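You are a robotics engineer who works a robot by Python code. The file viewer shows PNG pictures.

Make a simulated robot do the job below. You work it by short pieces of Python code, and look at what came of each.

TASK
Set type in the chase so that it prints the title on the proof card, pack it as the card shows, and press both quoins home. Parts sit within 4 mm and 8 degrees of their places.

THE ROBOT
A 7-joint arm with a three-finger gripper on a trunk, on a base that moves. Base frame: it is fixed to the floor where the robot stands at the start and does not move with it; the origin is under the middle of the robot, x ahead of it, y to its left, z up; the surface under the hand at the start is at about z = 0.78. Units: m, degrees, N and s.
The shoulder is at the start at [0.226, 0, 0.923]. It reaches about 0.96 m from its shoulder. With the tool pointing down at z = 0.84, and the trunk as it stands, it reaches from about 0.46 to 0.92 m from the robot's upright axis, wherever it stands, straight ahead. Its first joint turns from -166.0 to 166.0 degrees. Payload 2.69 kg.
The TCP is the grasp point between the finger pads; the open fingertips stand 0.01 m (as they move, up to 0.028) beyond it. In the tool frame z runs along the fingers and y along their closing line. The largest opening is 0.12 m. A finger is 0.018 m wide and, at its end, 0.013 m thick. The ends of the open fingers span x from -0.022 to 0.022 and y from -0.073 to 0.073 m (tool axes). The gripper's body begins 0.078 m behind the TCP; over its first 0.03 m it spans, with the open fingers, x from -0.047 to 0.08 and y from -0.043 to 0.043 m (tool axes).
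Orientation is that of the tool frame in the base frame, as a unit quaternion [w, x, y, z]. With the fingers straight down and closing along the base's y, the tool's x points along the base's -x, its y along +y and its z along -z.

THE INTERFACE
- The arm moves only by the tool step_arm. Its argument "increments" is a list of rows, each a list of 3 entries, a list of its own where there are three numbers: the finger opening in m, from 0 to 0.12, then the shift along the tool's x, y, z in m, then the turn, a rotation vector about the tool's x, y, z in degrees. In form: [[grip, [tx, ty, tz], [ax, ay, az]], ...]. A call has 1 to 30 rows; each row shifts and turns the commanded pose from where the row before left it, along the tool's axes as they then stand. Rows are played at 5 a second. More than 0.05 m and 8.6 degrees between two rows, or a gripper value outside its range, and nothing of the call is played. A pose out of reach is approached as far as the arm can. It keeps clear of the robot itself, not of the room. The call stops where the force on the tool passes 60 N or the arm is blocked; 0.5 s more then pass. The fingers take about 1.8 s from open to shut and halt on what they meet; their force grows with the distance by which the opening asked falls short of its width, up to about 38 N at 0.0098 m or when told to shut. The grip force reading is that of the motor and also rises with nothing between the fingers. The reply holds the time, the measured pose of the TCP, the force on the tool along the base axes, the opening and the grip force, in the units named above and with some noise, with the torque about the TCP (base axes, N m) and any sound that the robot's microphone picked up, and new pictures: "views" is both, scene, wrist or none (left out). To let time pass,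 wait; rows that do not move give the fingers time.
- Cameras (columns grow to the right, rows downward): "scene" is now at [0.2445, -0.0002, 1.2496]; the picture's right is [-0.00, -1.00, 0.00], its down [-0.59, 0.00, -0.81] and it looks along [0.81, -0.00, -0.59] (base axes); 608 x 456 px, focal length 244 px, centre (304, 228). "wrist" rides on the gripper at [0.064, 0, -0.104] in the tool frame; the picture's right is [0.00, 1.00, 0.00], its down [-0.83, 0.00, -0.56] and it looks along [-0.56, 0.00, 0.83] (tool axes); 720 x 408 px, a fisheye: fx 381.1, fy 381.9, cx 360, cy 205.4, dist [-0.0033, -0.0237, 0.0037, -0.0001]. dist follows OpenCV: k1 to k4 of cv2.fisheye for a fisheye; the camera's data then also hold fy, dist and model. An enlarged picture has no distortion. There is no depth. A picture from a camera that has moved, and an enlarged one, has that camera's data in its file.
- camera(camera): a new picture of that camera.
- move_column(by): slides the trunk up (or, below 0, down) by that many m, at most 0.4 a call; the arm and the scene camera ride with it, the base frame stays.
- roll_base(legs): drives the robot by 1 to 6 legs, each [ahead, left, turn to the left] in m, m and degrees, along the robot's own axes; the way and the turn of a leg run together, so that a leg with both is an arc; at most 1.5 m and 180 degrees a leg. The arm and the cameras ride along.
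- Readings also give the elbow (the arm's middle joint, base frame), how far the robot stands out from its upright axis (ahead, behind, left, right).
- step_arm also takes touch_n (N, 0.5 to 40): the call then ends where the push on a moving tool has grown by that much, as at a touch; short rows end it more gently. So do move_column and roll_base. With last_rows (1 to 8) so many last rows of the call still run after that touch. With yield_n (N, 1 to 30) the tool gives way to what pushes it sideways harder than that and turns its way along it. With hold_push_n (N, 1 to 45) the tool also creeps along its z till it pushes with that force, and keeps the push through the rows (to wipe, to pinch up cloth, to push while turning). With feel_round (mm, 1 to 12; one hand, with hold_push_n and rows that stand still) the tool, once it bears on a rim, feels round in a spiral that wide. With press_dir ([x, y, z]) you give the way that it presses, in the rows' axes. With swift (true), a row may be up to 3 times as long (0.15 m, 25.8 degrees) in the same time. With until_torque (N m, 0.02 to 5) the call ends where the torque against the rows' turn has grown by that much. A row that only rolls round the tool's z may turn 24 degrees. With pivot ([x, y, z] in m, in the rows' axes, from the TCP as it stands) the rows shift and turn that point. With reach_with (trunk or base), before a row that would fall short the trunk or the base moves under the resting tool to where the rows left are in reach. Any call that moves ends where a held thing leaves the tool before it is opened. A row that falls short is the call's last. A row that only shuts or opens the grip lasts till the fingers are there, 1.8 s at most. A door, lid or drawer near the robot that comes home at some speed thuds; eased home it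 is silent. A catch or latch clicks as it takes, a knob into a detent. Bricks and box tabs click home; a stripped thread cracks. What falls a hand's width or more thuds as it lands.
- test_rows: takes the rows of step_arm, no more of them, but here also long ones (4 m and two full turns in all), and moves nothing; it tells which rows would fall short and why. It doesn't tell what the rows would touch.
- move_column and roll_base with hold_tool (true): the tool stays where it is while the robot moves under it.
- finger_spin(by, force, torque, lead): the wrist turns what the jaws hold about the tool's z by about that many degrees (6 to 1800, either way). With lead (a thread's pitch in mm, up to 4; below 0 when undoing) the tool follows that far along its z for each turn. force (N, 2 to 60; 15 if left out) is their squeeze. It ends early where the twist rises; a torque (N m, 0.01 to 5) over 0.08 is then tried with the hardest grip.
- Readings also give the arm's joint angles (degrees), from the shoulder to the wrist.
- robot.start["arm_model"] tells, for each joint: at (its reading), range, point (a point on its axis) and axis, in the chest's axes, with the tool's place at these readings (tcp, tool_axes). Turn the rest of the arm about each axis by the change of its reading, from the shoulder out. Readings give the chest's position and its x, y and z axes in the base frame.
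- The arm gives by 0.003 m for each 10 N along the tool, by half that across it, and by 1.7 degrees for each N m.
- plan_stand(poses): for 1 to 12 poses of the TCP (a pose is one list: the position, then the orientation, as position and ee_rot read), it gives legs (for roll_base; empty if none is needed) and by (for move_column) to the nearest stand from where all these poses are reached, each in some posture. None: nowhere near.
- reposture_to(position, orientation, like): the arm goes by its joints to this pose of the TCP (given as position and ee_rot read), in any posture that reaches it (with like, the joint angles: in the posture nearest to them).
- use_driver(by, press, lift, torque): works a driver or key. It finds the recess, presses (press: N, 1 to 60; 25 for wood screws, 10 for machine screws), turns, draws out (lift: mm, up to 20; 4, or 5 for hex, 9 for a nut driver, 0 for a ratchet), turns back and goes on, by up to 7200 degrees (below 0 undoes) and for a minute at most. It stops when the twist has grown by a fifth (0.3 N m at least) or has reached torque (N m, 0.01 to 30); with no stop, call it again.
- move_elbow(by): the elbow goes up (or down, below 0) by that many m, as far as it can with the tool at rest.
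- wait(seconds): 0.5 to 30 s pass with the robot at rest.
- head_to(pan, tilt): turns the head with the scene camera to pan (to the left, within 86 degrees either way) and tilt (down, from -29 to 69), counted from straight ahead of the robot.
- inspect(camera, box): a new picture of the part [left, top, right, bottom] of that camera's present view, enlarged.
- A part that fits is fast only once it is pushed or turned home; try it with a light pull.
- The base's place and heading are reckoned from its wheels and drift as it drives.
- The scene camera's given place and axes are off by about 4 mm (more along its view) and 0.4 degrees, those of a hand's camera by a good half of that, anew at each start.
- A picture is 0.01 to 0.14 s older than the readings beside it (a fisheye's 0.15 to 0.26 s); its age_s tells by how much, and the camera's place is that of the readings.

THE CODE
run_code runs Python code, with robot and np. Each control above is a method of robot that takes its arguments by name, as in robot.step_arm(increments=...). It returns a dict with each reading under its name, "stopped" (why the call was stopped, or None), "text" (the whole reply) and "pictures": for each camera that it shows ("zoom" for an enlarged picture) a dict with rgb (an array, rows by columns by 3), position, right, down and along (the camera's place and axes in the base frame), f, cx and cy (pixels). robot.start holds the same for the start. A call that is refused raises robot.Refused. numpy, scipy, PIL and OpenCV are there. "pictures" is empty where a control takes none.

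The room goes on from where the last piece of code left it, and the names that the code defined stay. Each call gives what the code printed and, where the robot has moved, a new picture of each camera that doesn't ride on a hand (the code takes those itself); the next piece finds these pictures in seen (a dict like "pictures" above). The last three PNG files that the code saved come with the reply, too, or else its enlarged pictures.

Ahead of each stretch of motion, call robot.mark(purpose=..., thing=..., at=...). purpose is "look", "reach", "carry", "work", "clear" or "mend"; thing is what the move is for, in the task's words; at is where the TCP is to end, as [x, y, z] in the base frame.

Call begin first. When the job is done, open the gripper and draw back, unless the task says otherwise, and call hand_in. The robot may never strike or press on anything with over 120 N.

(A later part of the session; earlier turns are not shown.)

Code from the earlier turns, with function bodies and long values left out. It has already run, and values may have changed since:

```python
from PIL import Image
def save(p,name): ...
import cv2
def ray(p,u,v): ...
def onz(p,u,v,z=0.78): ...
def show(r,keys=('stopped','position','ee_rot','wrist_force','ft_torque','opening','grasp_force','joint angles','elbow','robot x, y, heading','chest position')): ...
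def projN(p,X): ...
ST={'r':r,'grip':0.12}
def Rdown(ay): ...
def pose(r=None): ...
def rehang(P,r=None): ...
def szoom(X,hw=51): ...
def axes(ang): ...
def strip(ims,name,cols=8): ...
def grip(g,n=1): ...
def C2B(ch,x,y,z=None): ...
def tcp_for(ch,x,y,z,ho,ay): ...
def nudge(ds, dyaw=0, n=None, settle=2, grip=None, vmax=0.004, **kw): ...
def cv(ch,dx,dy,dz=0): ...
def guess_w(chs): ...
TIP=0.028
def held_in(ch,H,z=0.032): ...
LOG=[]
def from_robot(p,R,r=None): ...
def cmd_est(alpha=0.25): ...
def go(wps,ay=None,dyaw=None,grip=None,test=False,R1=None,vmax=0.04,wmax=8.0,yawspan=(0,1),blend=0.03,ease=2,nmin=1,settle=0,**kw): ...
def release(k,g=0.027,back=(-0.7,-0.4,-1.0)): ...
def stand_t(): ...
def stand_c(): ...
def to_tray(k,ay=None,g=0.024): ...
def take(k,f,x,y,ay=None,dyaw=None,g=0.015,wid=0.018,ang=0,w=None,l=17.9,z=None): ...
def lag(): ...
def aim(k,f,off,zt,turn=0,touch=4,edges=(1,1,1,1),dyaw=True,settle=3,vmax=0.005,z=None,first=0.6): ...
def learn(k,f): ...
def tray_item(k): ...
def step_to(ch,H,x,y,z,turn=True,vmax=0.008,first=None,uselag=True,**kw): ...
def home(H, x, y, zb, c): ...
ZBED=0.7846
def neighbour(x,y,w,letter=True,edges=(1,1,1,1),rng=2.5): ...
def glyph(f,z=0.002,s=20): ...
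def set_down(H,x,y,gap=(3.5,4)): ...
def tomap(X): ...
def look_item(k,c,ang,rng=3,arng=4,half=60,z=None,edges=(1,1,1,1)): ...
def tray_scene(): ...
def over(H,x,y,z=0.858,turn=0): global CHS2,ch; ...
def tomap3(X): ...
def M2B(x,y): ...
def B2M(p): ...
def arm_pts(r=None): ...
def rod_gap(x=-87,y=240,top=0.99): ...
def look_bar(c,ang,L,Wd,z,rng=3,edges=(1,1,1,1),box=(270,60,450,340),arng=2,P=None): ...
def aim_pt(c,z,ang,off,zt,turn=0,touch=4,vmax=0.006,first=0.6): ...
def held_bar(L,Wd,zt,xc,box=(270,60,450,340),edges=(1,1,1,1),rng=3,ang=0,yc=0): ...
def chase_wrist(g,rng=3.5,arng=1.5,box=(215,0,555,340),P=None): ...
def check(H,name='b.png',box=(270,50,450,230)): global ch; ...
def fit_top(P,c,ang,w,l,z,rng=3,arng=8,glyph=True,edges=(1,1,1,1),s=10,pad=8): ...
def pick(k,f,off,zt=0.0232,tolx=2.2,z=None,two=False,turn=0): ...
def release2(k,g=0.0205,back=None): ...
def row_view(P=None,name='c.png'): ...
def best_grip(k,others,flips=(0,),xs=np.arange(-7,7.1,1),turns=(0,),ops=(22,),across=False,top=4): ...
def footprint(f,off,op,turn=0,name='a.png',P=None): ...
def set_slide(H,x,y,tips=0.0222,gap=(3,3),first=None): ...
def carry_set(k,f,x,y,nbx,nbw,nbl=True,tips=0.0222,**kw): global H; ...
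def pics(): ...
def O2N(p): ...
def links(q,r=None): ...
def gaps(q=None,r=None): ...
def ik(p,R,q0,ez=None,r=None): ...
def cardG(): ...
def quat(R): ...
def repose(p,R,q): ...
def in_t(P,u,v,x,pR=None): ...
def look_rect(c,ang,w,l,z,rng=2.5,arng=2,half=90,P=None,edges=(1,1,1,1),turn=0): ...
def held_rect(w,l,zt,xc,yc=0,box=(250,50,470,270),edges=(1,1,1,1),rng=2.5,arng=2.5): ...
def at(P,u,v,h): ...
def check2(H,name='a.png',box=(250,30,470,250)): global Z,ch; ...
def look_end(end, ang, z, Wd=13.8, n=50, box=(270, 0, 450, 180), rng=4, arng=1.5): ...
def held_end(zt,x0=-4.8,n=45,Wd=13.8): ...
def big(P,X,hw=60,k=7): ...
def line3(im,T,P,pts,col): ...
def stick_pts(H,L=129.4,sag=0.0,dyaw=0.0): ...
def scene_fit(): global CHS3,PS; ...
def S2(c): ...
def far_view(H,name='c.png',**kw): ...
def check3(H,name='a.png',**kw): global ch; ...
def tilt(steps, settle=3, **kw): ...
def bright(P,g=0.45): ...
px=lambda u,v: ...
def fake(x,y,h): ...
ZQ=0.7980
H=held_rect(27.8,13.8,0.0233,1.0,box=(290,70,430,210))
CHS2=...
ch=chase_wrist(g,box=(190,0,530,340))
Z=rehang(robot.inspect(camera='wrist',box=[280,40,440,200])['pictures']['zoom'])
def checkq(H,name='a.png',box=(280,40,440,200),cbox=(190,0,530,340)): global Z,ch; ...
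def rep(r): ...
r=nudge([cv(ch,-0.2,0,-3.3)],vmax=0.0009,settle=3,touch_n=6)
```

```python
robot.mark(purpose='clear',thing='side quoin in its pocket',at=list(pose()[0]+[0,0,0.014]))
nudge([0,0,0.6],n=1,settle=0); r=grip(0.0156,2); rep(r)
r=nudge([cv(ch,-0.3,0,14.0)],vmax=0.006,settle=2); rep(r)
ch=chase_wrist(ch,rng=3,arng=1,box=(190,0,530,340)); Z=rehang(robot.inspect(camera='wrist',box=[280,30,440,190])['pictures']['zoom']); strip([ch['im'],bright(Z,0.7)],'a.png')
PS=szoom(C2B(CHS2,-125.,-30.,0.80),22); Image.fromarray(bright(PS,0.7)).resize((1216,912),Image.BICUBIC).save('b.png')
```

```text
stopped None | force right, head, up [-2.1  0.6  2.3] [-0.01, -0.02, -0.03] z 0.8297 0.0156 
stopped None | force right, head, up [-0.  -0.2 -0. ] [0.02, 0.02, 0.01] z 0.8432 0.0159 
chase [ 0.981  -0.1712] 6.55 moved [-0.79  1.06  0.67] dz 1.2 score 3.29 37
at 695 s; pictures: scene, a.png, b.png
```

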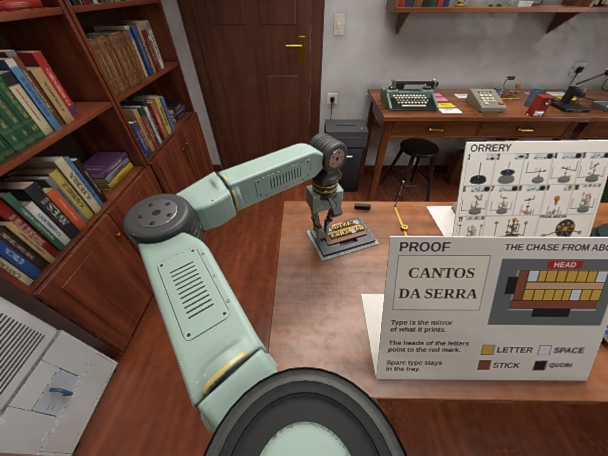

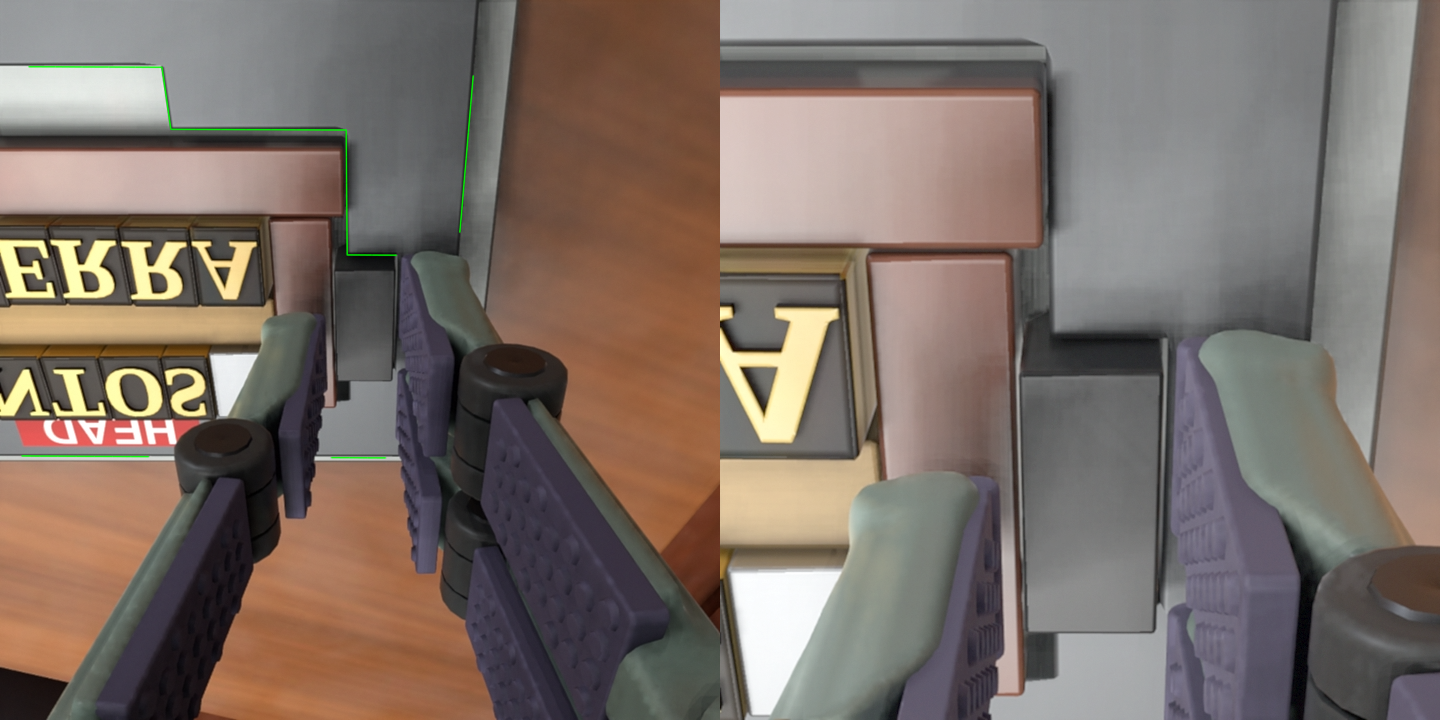

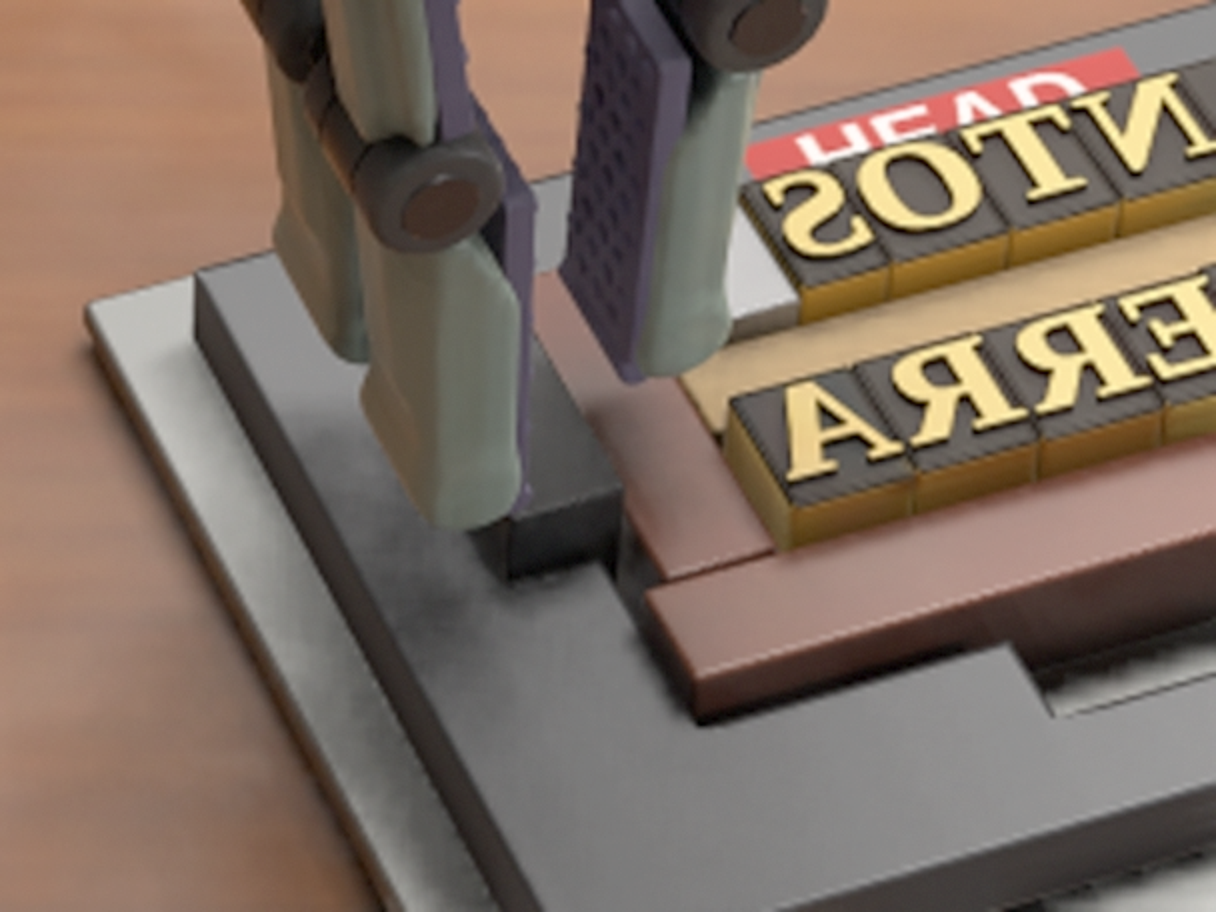

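```python
P_before=PS
c,a=held_in(ch,dict(H,ho=np.array([0,0.])),z=0.028)
robot.mark(purpose='work',thing='side quoin, press it home',at=list(C2B(ch,np.array(-134.6),np.array(-24.1),0.832)))
r=grip(0.001,1); rep(r)
r=nudge([cv(ch,-134.8-c[0],-24.1-c[1],-7.0)],vmax=0.004,settle=0,touch_n=18); rep(r)
r=nudge([cv(ch,0,0,-10.0)],vmax=0.0013,settle=2,touch_n=18); rep(r); print(r['text'])
ch=chase_wrist(ch,rng=3,arng=1,box=(190,0,530,340)); print('tips over bed',1000*(pose()[0][2]-ch['dz']-ZBED-TIP))
PS=szoom(C2B(CHS2,-125.,-30.,0.80),22); Image.fromarray(bright(PS,0.7)).resize((1216,912),Image.BICUBIC).save('b.png')
```

```text
held centre in the chase [-133.88  -23.56] turned -0.01 tilt [ 0.01 -0.23] z 0.8432
stopped None | force right, head, up [-0.  -0.1 -0. ] [0.0, 0.03, 0.01] z 0.8433 0.0002 
stopped None | force right, head, up [ 0.1 -0.3 -0.1] [-0.02, 0.01, -0.01] z 0.8355 0.0002 
stopped None | force right, head, up [-2.   3.1 14.3] [0.09, 0.01, 0.01] z 0.8342 0.0002 
time_s: 698.7
position: [0.9426, -0.0403, 0.8342]
ee_rot: [0.002, -0.057, 0.998, -0.002]
wrist_force: [2.2, 2.5, 14.4]
mean force: [2.83, 2.36, 14.3]
ft_torque: [0.09, 0.01, 0.01]
opening: 0.0002
grasp_force: 32.2
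joint angles: [-43.9, 94.0, 88.6, 98.1, 85.9, 90.5, 105.5]
elbow: [0.775, 0.2795, 1.06]
joints allow a turn about the tool's z of: [60.0, -280.0]
trunk travel left (down, up): [-0.611, 0.003]
robot x, y, heading: [0.2273, 0.1846, -13.7]
stands out: [0.798, 0.306, 0.306, 0.306]
chest position: [0.3487, 0.1544, 1.0348]
chest axes: [[0.9718, -0.2359, 0.0011], [0.2359, 0.9718, -0.0003], [-0.001, 0.0005, 1.0]]
head pan, tilt: [0.1, 45.0]
heard: snap
chase [ 0.9802 -0.1728] 6.29 moved [0.45 0.1  0.72] dz 2.0 score 3.29 38
tips over bed 19.600000000000087
at 699 s; pictures: scene, b.png
```

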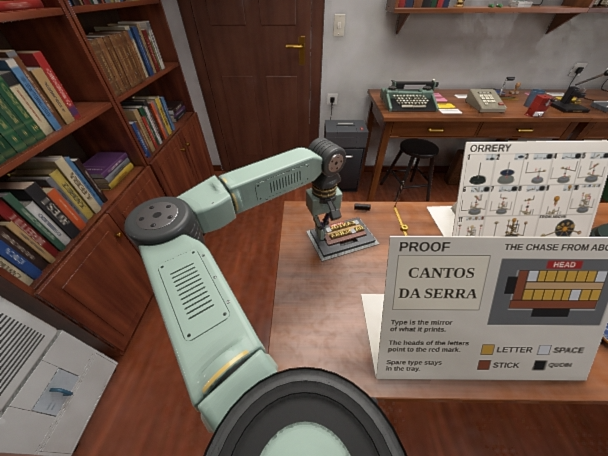

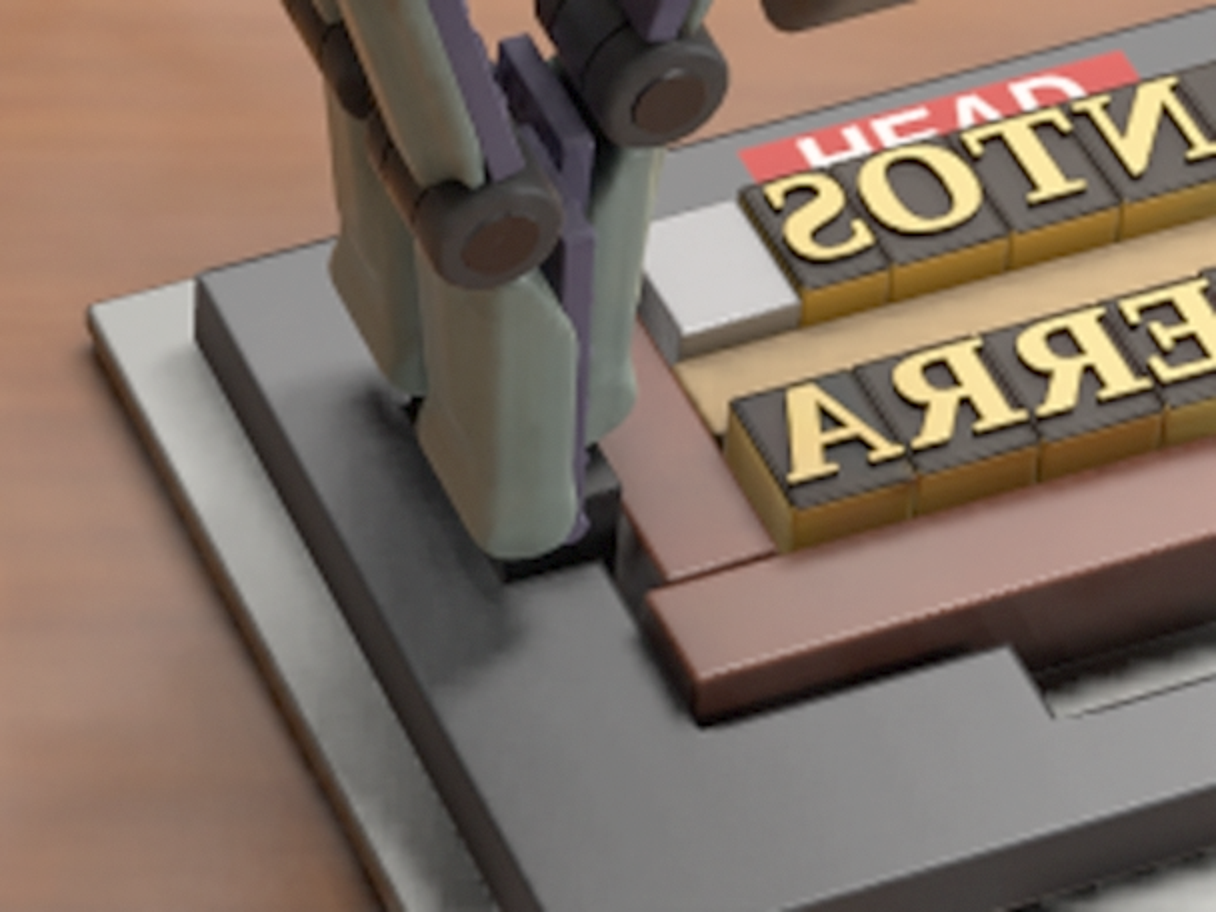

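```python
print([(x[2]['time_s'],x[2].get('heard')) for x in LOG if 'heard' in x[2]['text']])
Q2=szoom(np.array([1.055,-0.26,0.82]),44); save(Q2,'a.png')
u,v=projN(Q2,np.array([1.055,-0.227,0.799])); print(u,v)
fq=fit_top(Q2,np.array([1.056,-0.227]),-19.5,56,13.6,0.799,rng=5,arng=2,glyph=False,s=6,pad=12); print(fq['c'],fq['ang'],fq['w'],fq['l'],fq['score']); strip([fq['im']],'b.png')
```

```text
[(698.7, 'snap')]
239.63315809864923 275.9550399325874
[ 1.0553 -0.227 ] -20.207095174935848 56.330226092946546 13.54552110634316 12.99560430869424
at 699 s; pictures: a.png, b.png
```

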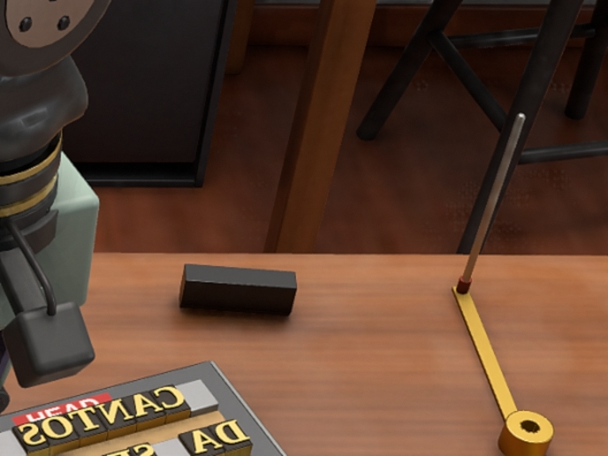

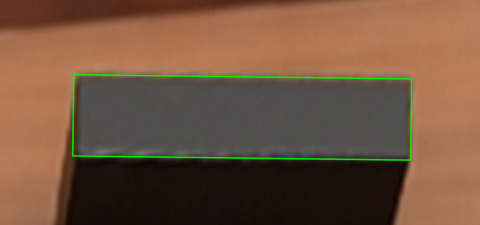

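```python
rb=onz(Q2,463,291,0.783); d=ray(Q2,521,116); o=np.array(Q2['position']); t=(rb[:2]-o[:2])@d[:2]/(d[:2]@d[:2]); print('rod foot',rb,'top',o+t*d)
ql=fq['c']+[-0.003,0.002]; qa=fq['ang']; rt,up=axes(qa); print('rod from the quoin: right, ahead',(rb[:2]-ql)@rt,(rb[:2]-ql)@up)
p=pose()[0]; h=np.array([*ql,0.858])
print(go([p+[0,0,0.06],h+[0,0,0.03],h,[*ql,0.820]],ay=qa+180,blend=0.04,test=True)['text'])
q=np.array(ST['r']['joint angles'])
for z in (0.88,0.82):
    q,e=ik(np.array([*ql,z]),Rdown(qa+180),np.array([-5,94,90,40,85,90,55.]),1.05); print(q.round(0),round(e,3),gaps(q))
```

```text
rod foot [ 1.0341 -0.345   0.783 ] top [ 1.0346 -0.3443  0.8904]
rod from the quoin: right, ahead 0.11886223828155695 0.024376081384327904
every row is in reach
[  0.  90.  69.  35. 107. 102.  63.] 0.0 [0.114, 0.218]
[-2. 93. 93. 38. 86. 90. 61.] 0.0 [0.126, 0.218]
at 699 s; pictures: scene
```

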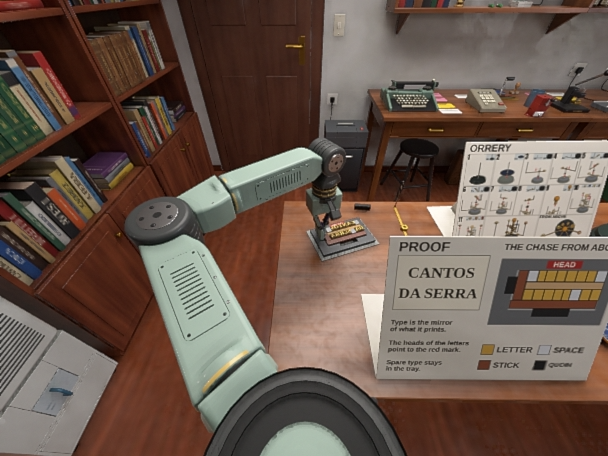

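```python
p=pose()[0]
robot.mark(purpose='reach',thing='foot quoin',at=[*ql,0.821])
r=go([p+[0,0,0.055],h+[0,0,0.028],h],ay=qa+180,blend=0.035,yawspan=(0.15,0.9),grip=lambda x:0.025 if x[2]>p[2]+0.015 else 0.001,settle=3); show(r,('stopped','position','wrist_force','opening','joint angles','elbow')); print(gaps())
f=look_rect(ql,qa,55.8,13.8,ZQ,rng=5,half=95); strip([f['im'],cv2.resize(bright(f['P'],0.7),(560,560))],'a.png')
PS=szoom(C2B(CHS2,-65.,-35.,0.80),45); Image.fromarray(np.asarray(PS['rgb']).astype(np.uint8)[100:380,60:540]).resize((1200,700),Image.BICUBIC).save('c.png')
```

```text
stopped: None | position: [1.0516, -0.2231, 0.8583] | wrist_force: [-1.0, 0.7, -0.4] | opening: 0.0248 | joint angles: [-2.2, 96.2, 93.1, 37.5, 83.5, 93.2, 61.2] | elbow: [0.7931, 0.0268, 1.0739]
[0.126, 0.22]
in tool [-0.12 -1.74 60.3 ] yaw off 0.16 size 55.49 13.28 score 14.2
at 702 s; pictures: scene, a.png, c.png
```

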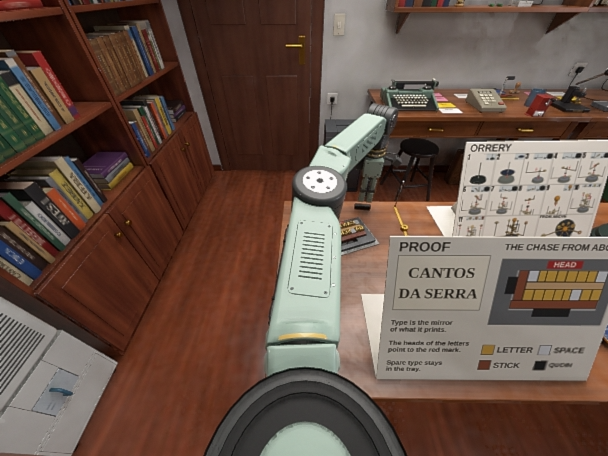

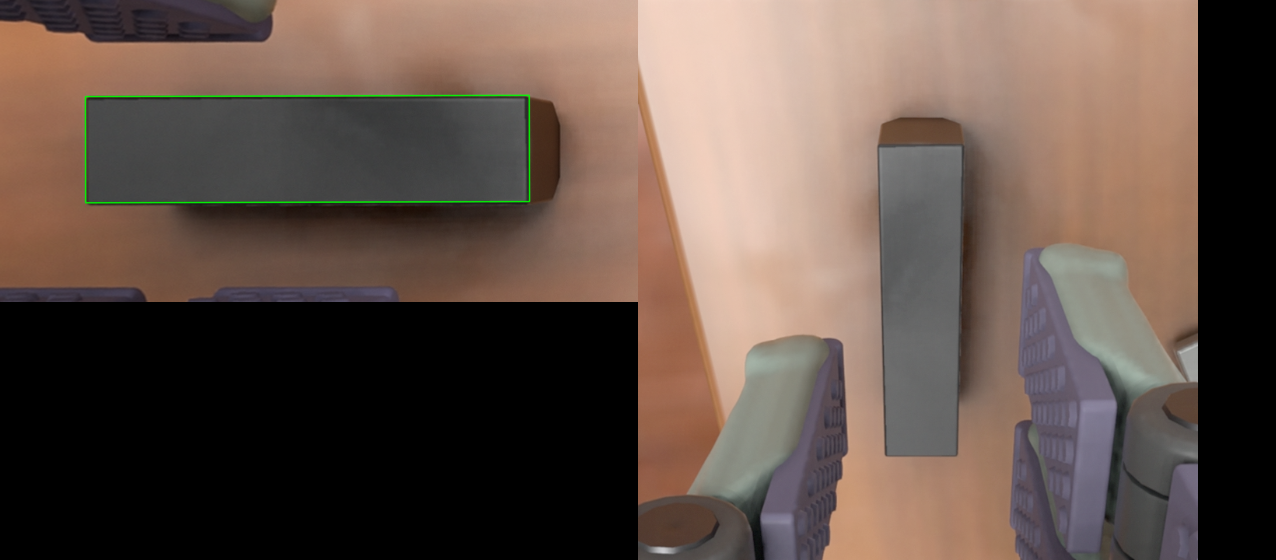

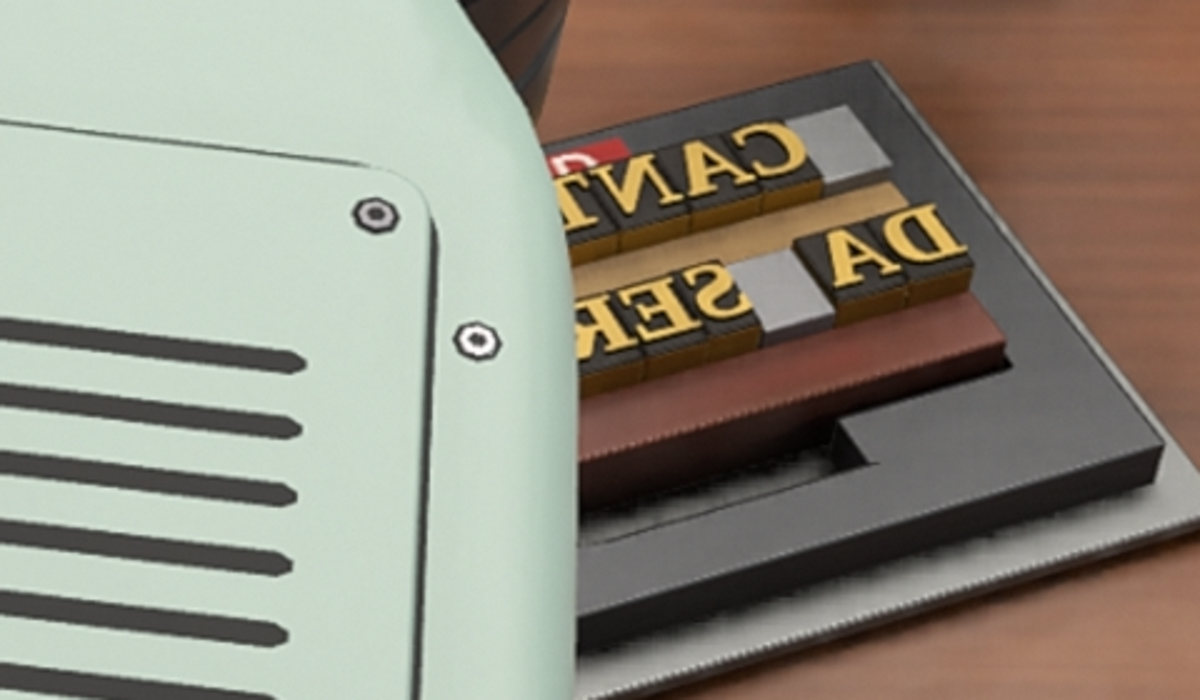

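```python
r=aim_pt(f['c'],ZQ,f['ang'],(0,0),0.0226,touch=3,vmax=0.006,first=0.6); print(gaps())
f=look_rect(f['c'],f['ang'],55.7,13.6,ZQ,half=105); strip([f['im'],cv2.resize(bright(f['P'],0.7),(560,560))],'a.png')
```

```text
asked [-0.1 -1.7 37.7] lag [ 0.7 -1.   0.2] None [1.1, 0.7, -0.6]
[0.126, 0.22]
in tool [ 0.07  0.78 20.2 ] yaw off 0.16 size 55.38 13.25 score 12.8
at 704 s; pictures: scene, a.png
```

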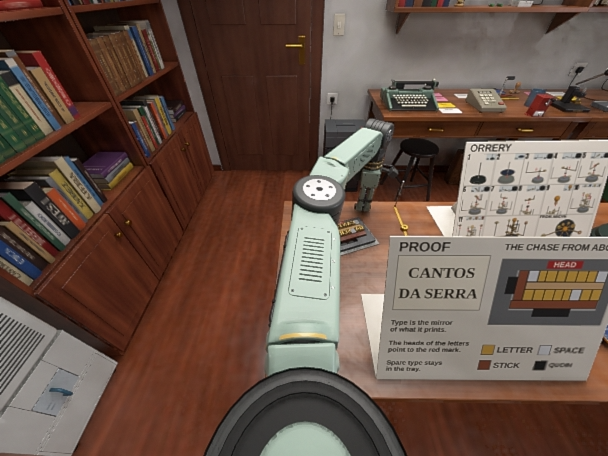

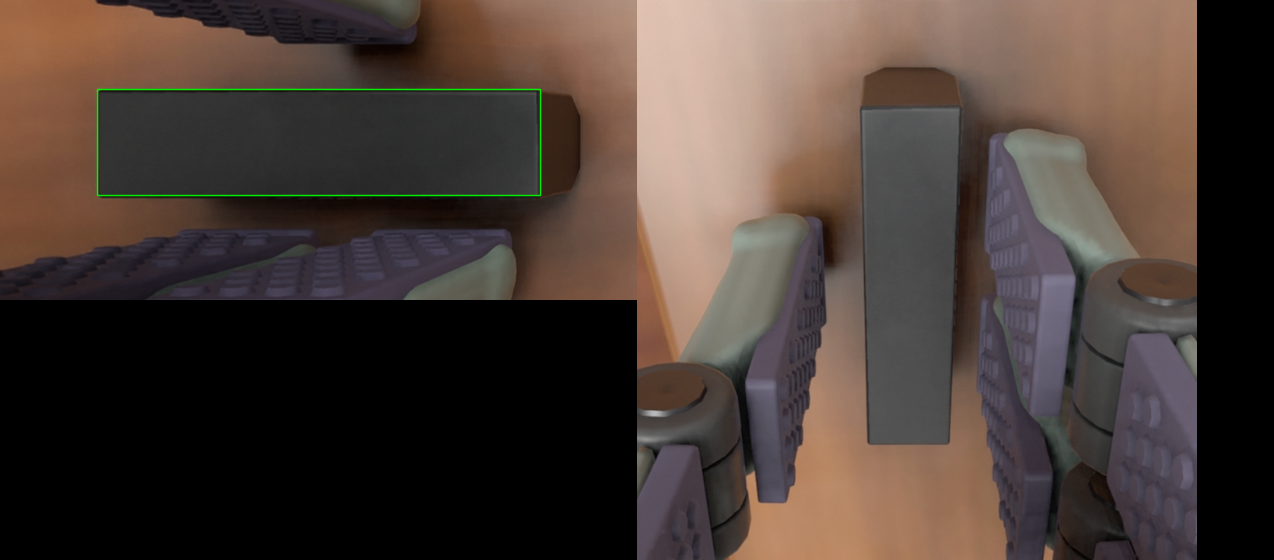

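```python
r=grip(0.0085,2); show(r,('wrist_force','opening','grasp_force'))
H=held_rect(55.8,13.4,0.0211,0.4,box=(260,30,460,230)); strip([H['im']],'c.png'); H.update(h=0.020,k='footq',turn=0); H['ho'][1]=0.0
if abs(H['dang'])<0.8: H['dang']=0.0
g=guess_w(CHS2); ay=g['ang']+180-H['dang']; h=tcp_for(g,-65.0,-70.0,0.851,H['ho'],ay); p=pose()[0]
robot.mark(purpose='carry',thing='foot quoin to its pocket in the chase',at=list(tcp_for(g,-65.0,-69.3,0.829,H['ho'],ay)))
if abs(r['opening']-0.014)<0.0007 and H['score']>9:
    r=go([p+[0,0,0.065],h+[0,0,0.034],h],ay=ay,blend=0.035,yawspan=(0.15,0.85),settle=3); show(r,('stopped','position','wrist_force','opening','joint angles'))
    ch=chase_wrist(g,box=(190,0,530,340)); c,a=held_in(ch,H,z=H['zt']+H['h'])
    Z=rehang(robot.inspect(camera='wrist',box=[260,20,460,220])['pictures']['zoom']); strip([ch['im'],bright(Z,0.7)],'a.png')
```

```text
wrist_force: [0.7, -0.7, 0.5] | opening: 0.0139 | grasp_force: 21.1
held centre [-0.74 -0.32] turned 0.19 size 55.74 13.36 score 12.7
stopped: None | position: [0.9058, -0.1151, 0.8541] | wrist_force: [-0.8, 0.4, -1.0] | opening: 0.0139 | joint angles: [-34.9, 100.0, 90.6, 98.4, 80.3, 88.2, 6.3]
chase [ 0.9802 -0.1719] 6.86 moved [-0.59 -0.9  -0.36] dz 0.8 score 2.82 56
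held centre in the chase [-66.15 -66.95] turned -0.05 tilt [0.23 0.26] z 0.8541
at 708 s; pictures: scene, c.png, a.png
```

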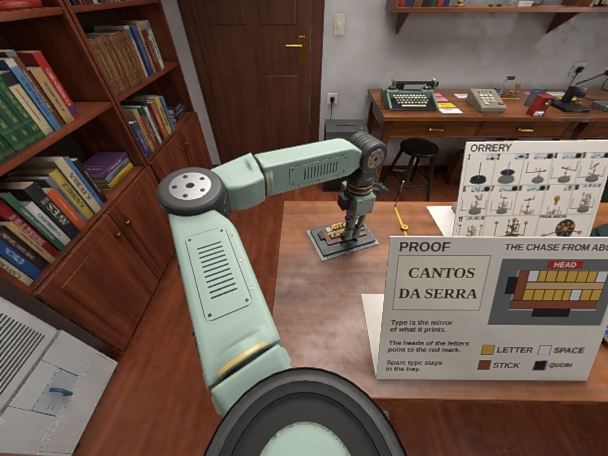

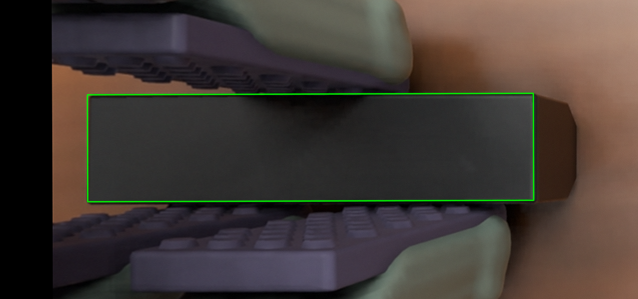

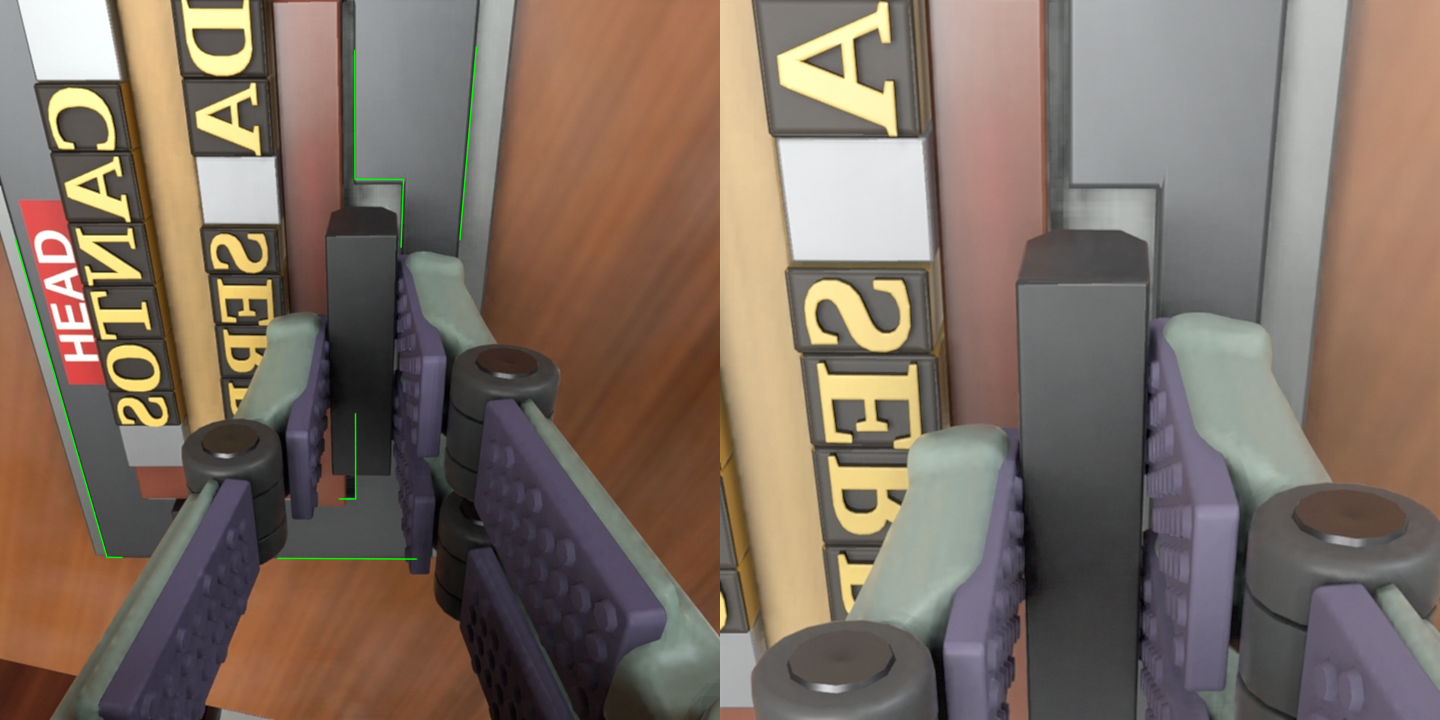

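```python
def tl(P,u,v,h):
    p,R=P['tcp']; X=onz(P,u,v,ZBED+ch['dz']+h/1000); w=X-(p+R@np.array([0,0,H['zt']+H['h']])); rt,up=axes(ch['ang']); return np.round(1000*np.array([w[:2]@rt,w[:2]@up]),1)
print('pocket corner',tl(Z,441,187,10.9),'inner corner',tl(Z,351,187,10.9),'wall lower',tl(Z,438,310,10.9),'stick',tl(Z,325,20,15),tl(Z,329,220,15))
print('quoin right end',in_t(Z,362,231,H['ho'][0]+27.9),in_t(Z,362,283,H['ho'][0]+27.9),H['ho'])
```

```text
pocket corner [28.4 -9.6] inner corner [28.4  1.7] wall lower [12.9 -9.8] stick [47.5  4.6] [25.4  4.4]
quoin right end [27.2 -0.3 41.7] [27.2 -0.3 21.3] [-0.7414  0.    ]
at 708 s; pictures: none, as the robot has not moved
```

```python
L=lag(); print(L)
r=nudge([cv(ch,0.1,-2.9,-5.0)-0.6*L*[1,1,0],cv(ch,0,0,-8.5)-0.6*L*[0,0,1]],vmax=0.005,settle=3,touch_n=3); rep(r); c,a=checkq(H,box=(260,20,460,220))
```

```text
[-1.1394 -0.6075 -2.325 ]
stopped None | force right, head, up [-0.1 -0.3 -1.1] [0.02, 0.0, 0.02] z 0.8396 0.0139 
chase [ 0.9808 -0.1716] 6.87 moved [-0.19  0.6   0.  ] dz 0.0 score 2.53 56
held centre in the chase [-65.69 -69.49] turned -0.06 tilt [0.23 0.26] z 0.8396
   bottom over bed 13.9 tips over bed 27.0
at 709 s; pictures: scene, a.png
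```

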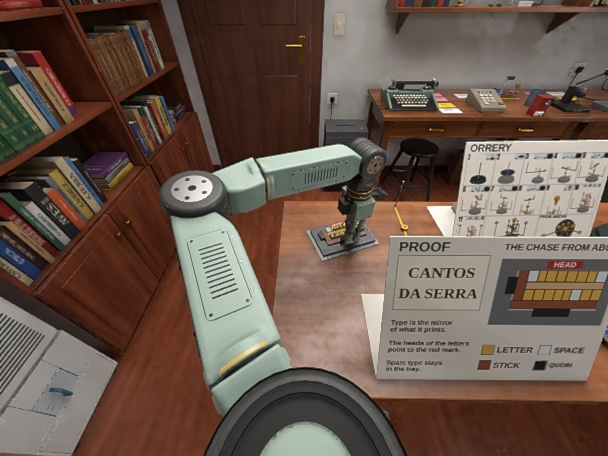

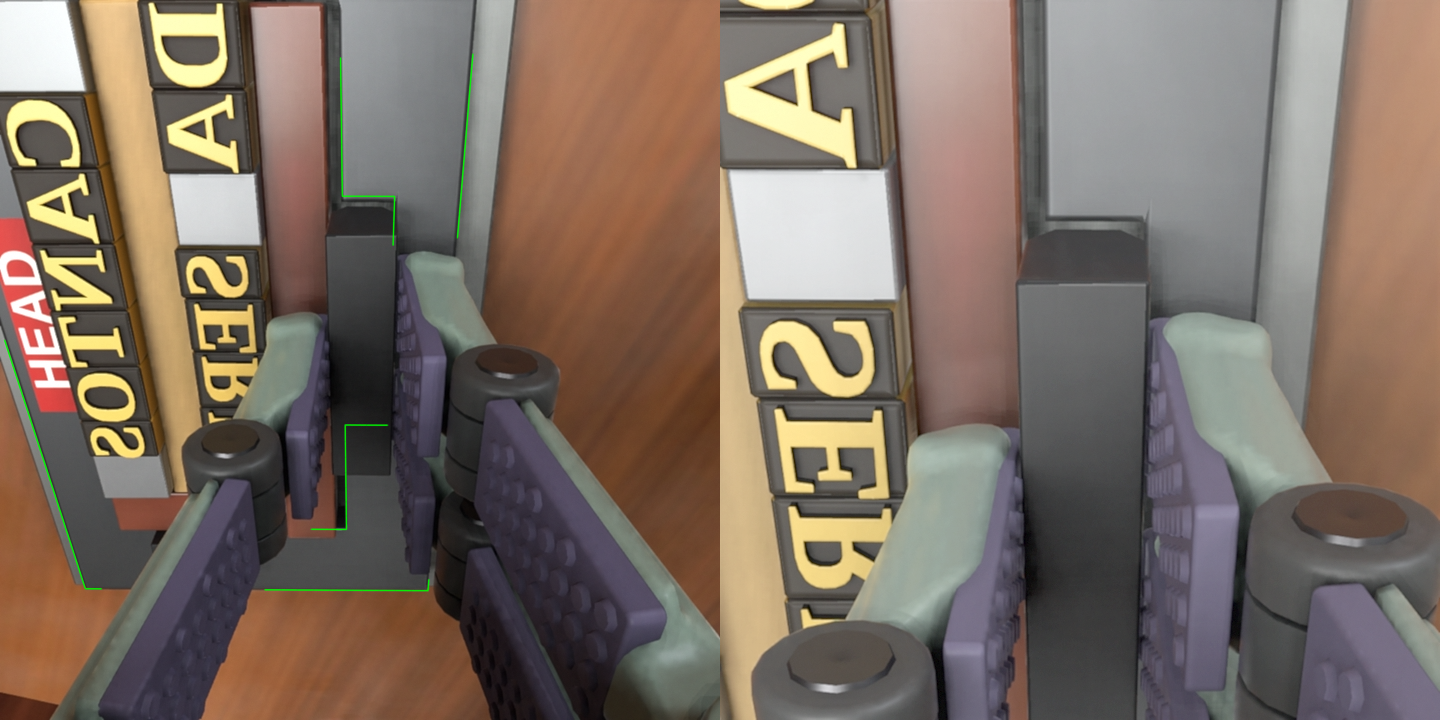

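```python
r=nudge([cv(ch,-0.25,0,-1.0),cv(ch,0,0,-9.3)],vmax=0.0016,settle=3,touch_n=6); rep(r); print(r.get('heard')); c,a=checkq(H,box=(260,20,460,220))
```

```text
stopped stopped in row 7: the force on the tool changed by as much as was asked; the commanded pose now lies on the row's line, as far along as the tool got | force right, head, up [-0.   0.5  0.3] [-0.05, -0.02, 0.04] z 0.8364 0.0139 
None
chase [ 0.9809 -0.1721] 6.91 moved [-1.22  0.7  -0.66] dz 1.6 score 2.34 55
held centre in the chase [-65.73 -69.9 ] turned -0.1 tilt [0.23 0.26] z 0.8364
   bottom over bed 9.1 tips over bed 22.2
at 711 s; pictures: scene, a.png
```

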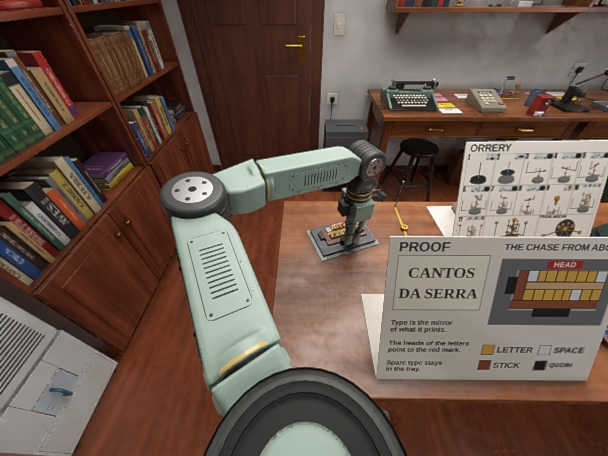

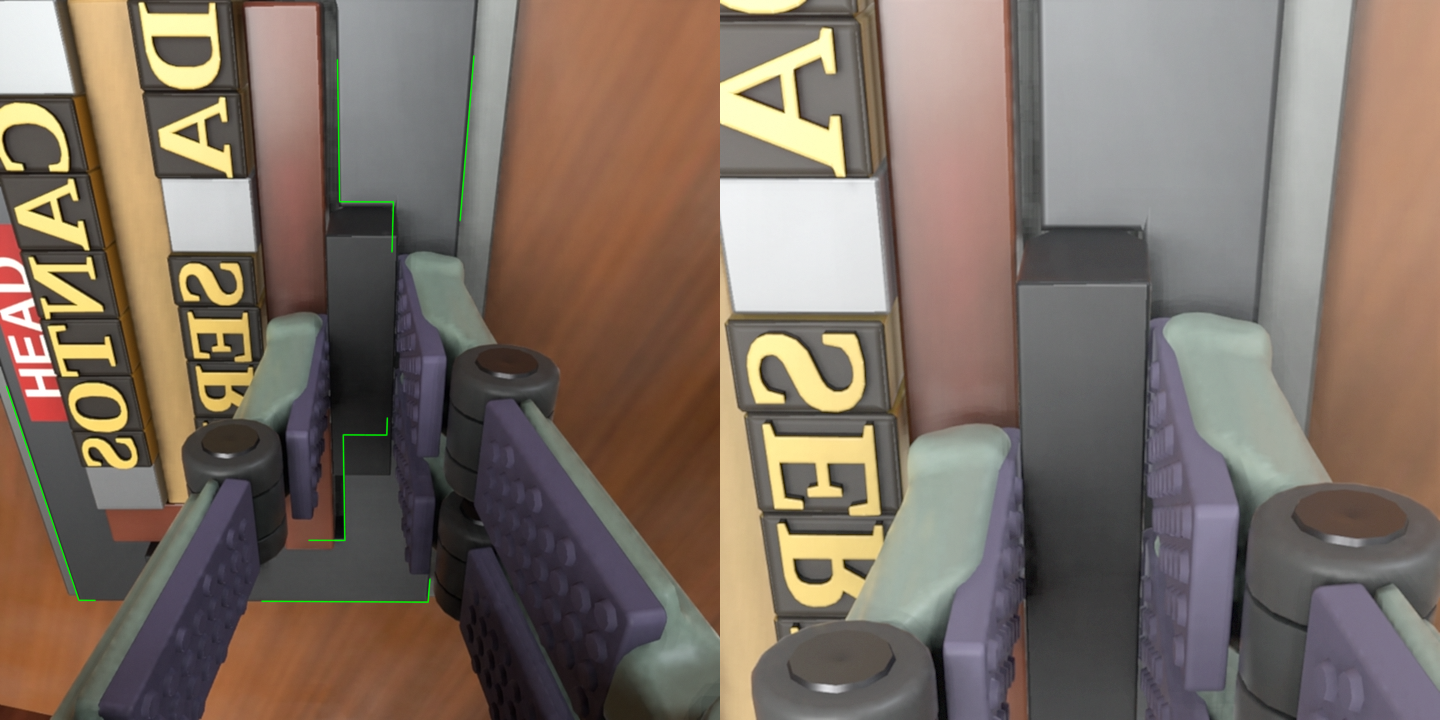

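```python
r=nudge([cv(ch,-0.7,0.1,0.6),cv(ch,-0.5,0.1,-0.4),cv(ch,0,0,-7.3)],vmax=0.0016,settle=3,touch_n=6); rep(r); print(r.get('heard')); c,a=checkq(H,box=(260,20,460,220))
```

```text
stopped None | force right, head, up [-1.  -0.3  4.4] [0.0, -0.05, 0.02] z 0.8297 0.0139 
None
chase [ 0.9811 -0.172 ] 6.89 moved [-0.42  0.44 -0.15] dz 0.4 score 2.25 54
held centre in the chase [-66.39 -69.34] turned -0.08 tilt [0.15 0.17] z 0.8297
   bottom over bed 3.6 tips over bed 16.7
at 713 s; pictures: scene, a.png
```

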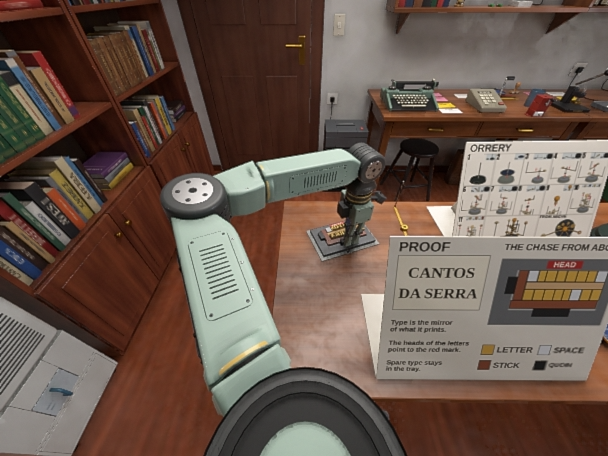

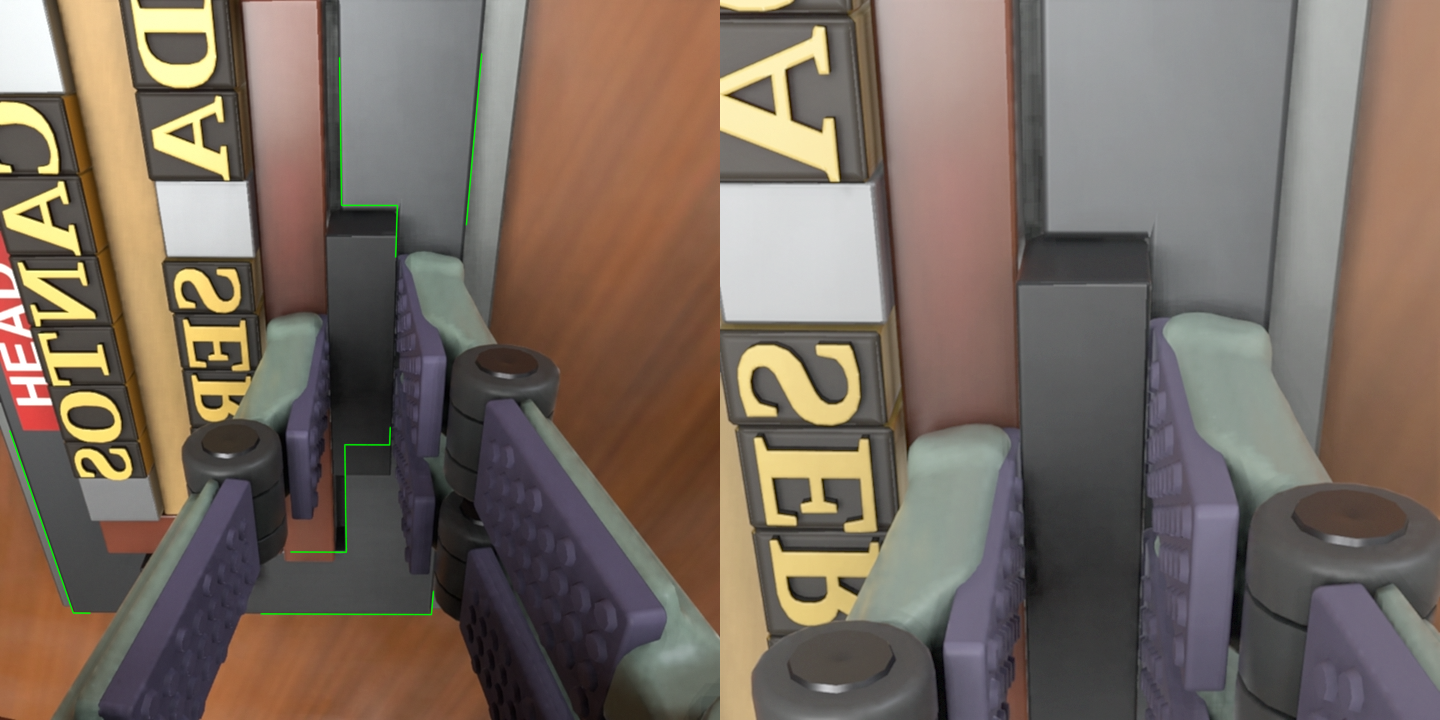

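```python
robot.mark(purpose='clear',thing='foot quoin in its pocket',at=list(pose()[0]+[0,0,0.014]))
nudge([0,0,1.5],n=1,settle=0); r=grip(0.0156,2); rep(r)
r=nudge([cv(ch,0.5,-0.3,12.5)],vmax=0.006,settle=2); rep(r)
Z=rehang(robot.inspect(camera='wrist',box=[260,20,460,220])['pictures']['zoom']); Image.fromarray(bright(Z,0.7)).save('a.png')
PS=szoom(C2B(CHS2,-65.,-55.,0.80),28); Image.fromarray(bright(PS,0.7)).resize((1216,912),Image.BICUBIC).save('b.png')
```

```text
stopped None | force right, head, up [ 0.1 -0.5  0.9] [-0.01, -0.01, 0.01] z 0.8299 0.016 
stopped None | force right, head, up [ 0.1 -0.1 -0.3] [0.02, 0.02, 0.0] z 0.8419 0.016
at 716 s; pictures: scene, a.png, b.png
```

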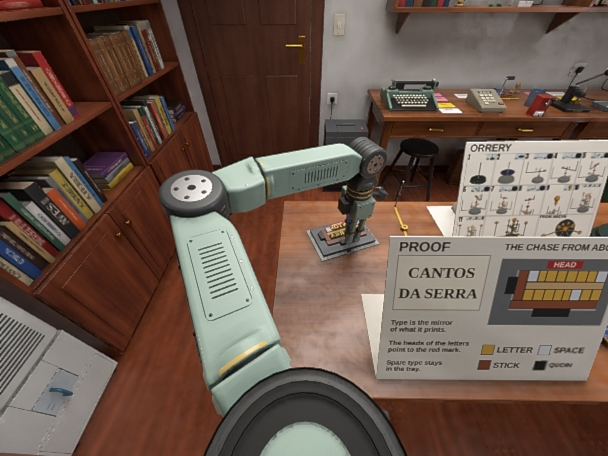

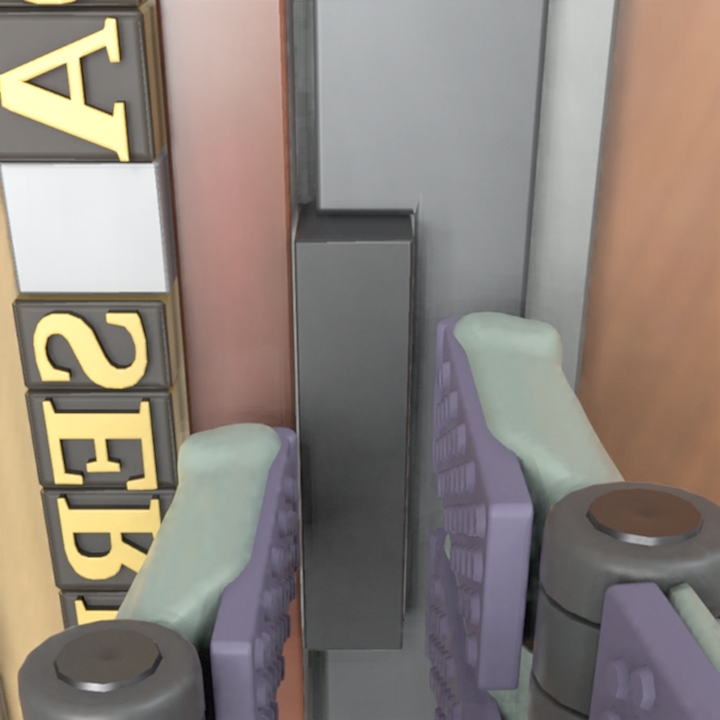

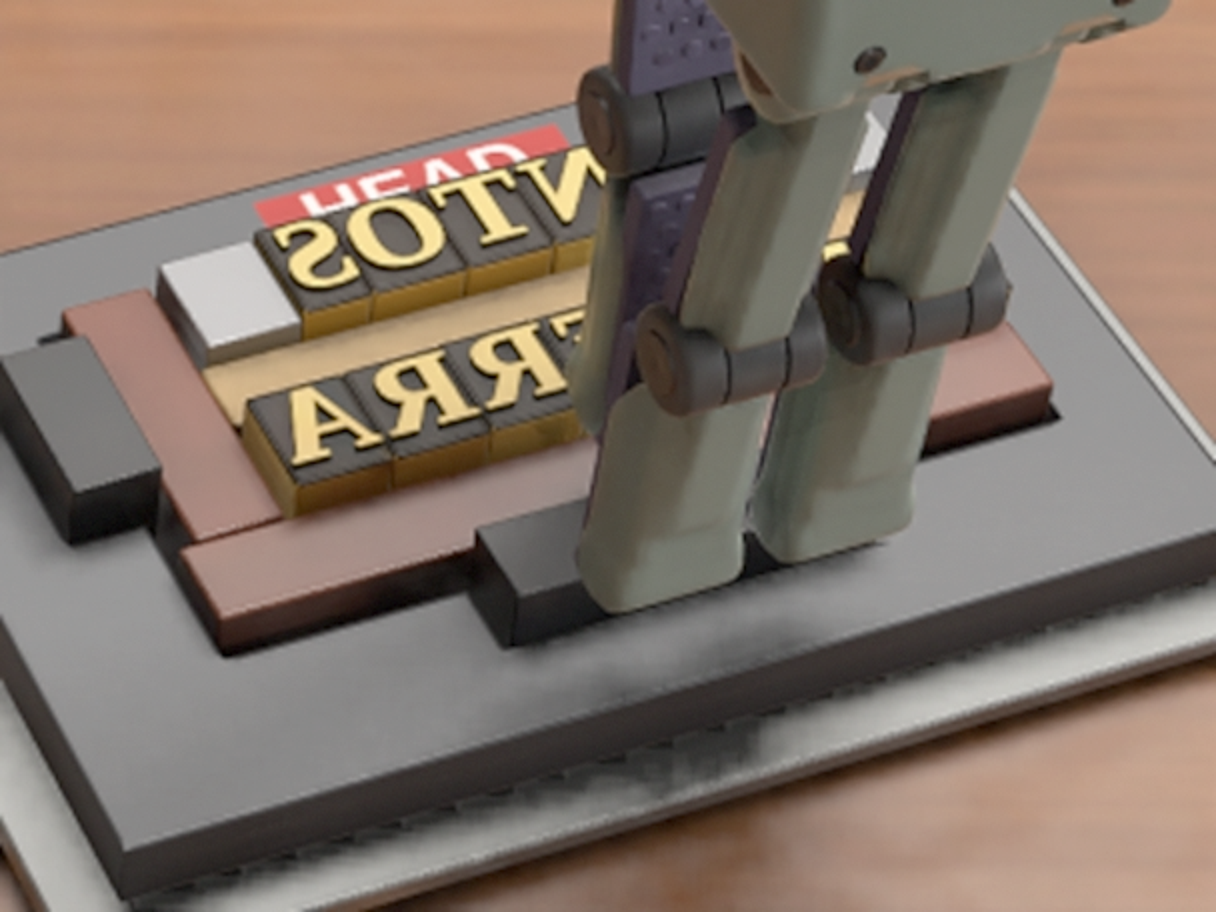

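```python
robot.mark(purpose='work',thing='foot quoin, press it home',at=list(pose()[0]+cv(ch,0,0.6,-8.5)/1000))
r=grip(0.001,1); rep(r)
r=nudge([cv(ch,0,0.6,-6.0)],vmax=0.004,settle=0,touch_n=18); rep(r); print(r.get('heard'))
r=nudge([cv(ch,0,0,-9.5)],vmax=0.0013,settle=2,touch_n=18); rep(r); print('heard',r.get('heard'))
PS=szoom(C2B(CHS2,-65.,-55.,0.80),28); Image.fromarray(bright(PS,0.7)).resize((1216,912),Image.BICUBIC).save('b.png')
```

```text
stopped None | force right, head, up [0.1 0.1 0.1] [-0.01, 0.0, 0.02] z 0.8419 0.0 
stopped None | force right, head, up [ 0.2 -0.5  0.3] [0.03, -0.02, 0.02] z 0.8362 0.0 
None
stopped None | force right, head, up [-5.6 -1.6 14.7] [0.01, 0.03, -0.02] z 0.8321 0.0 
heard snap
at 720 s; pictures: scene, b.png
```

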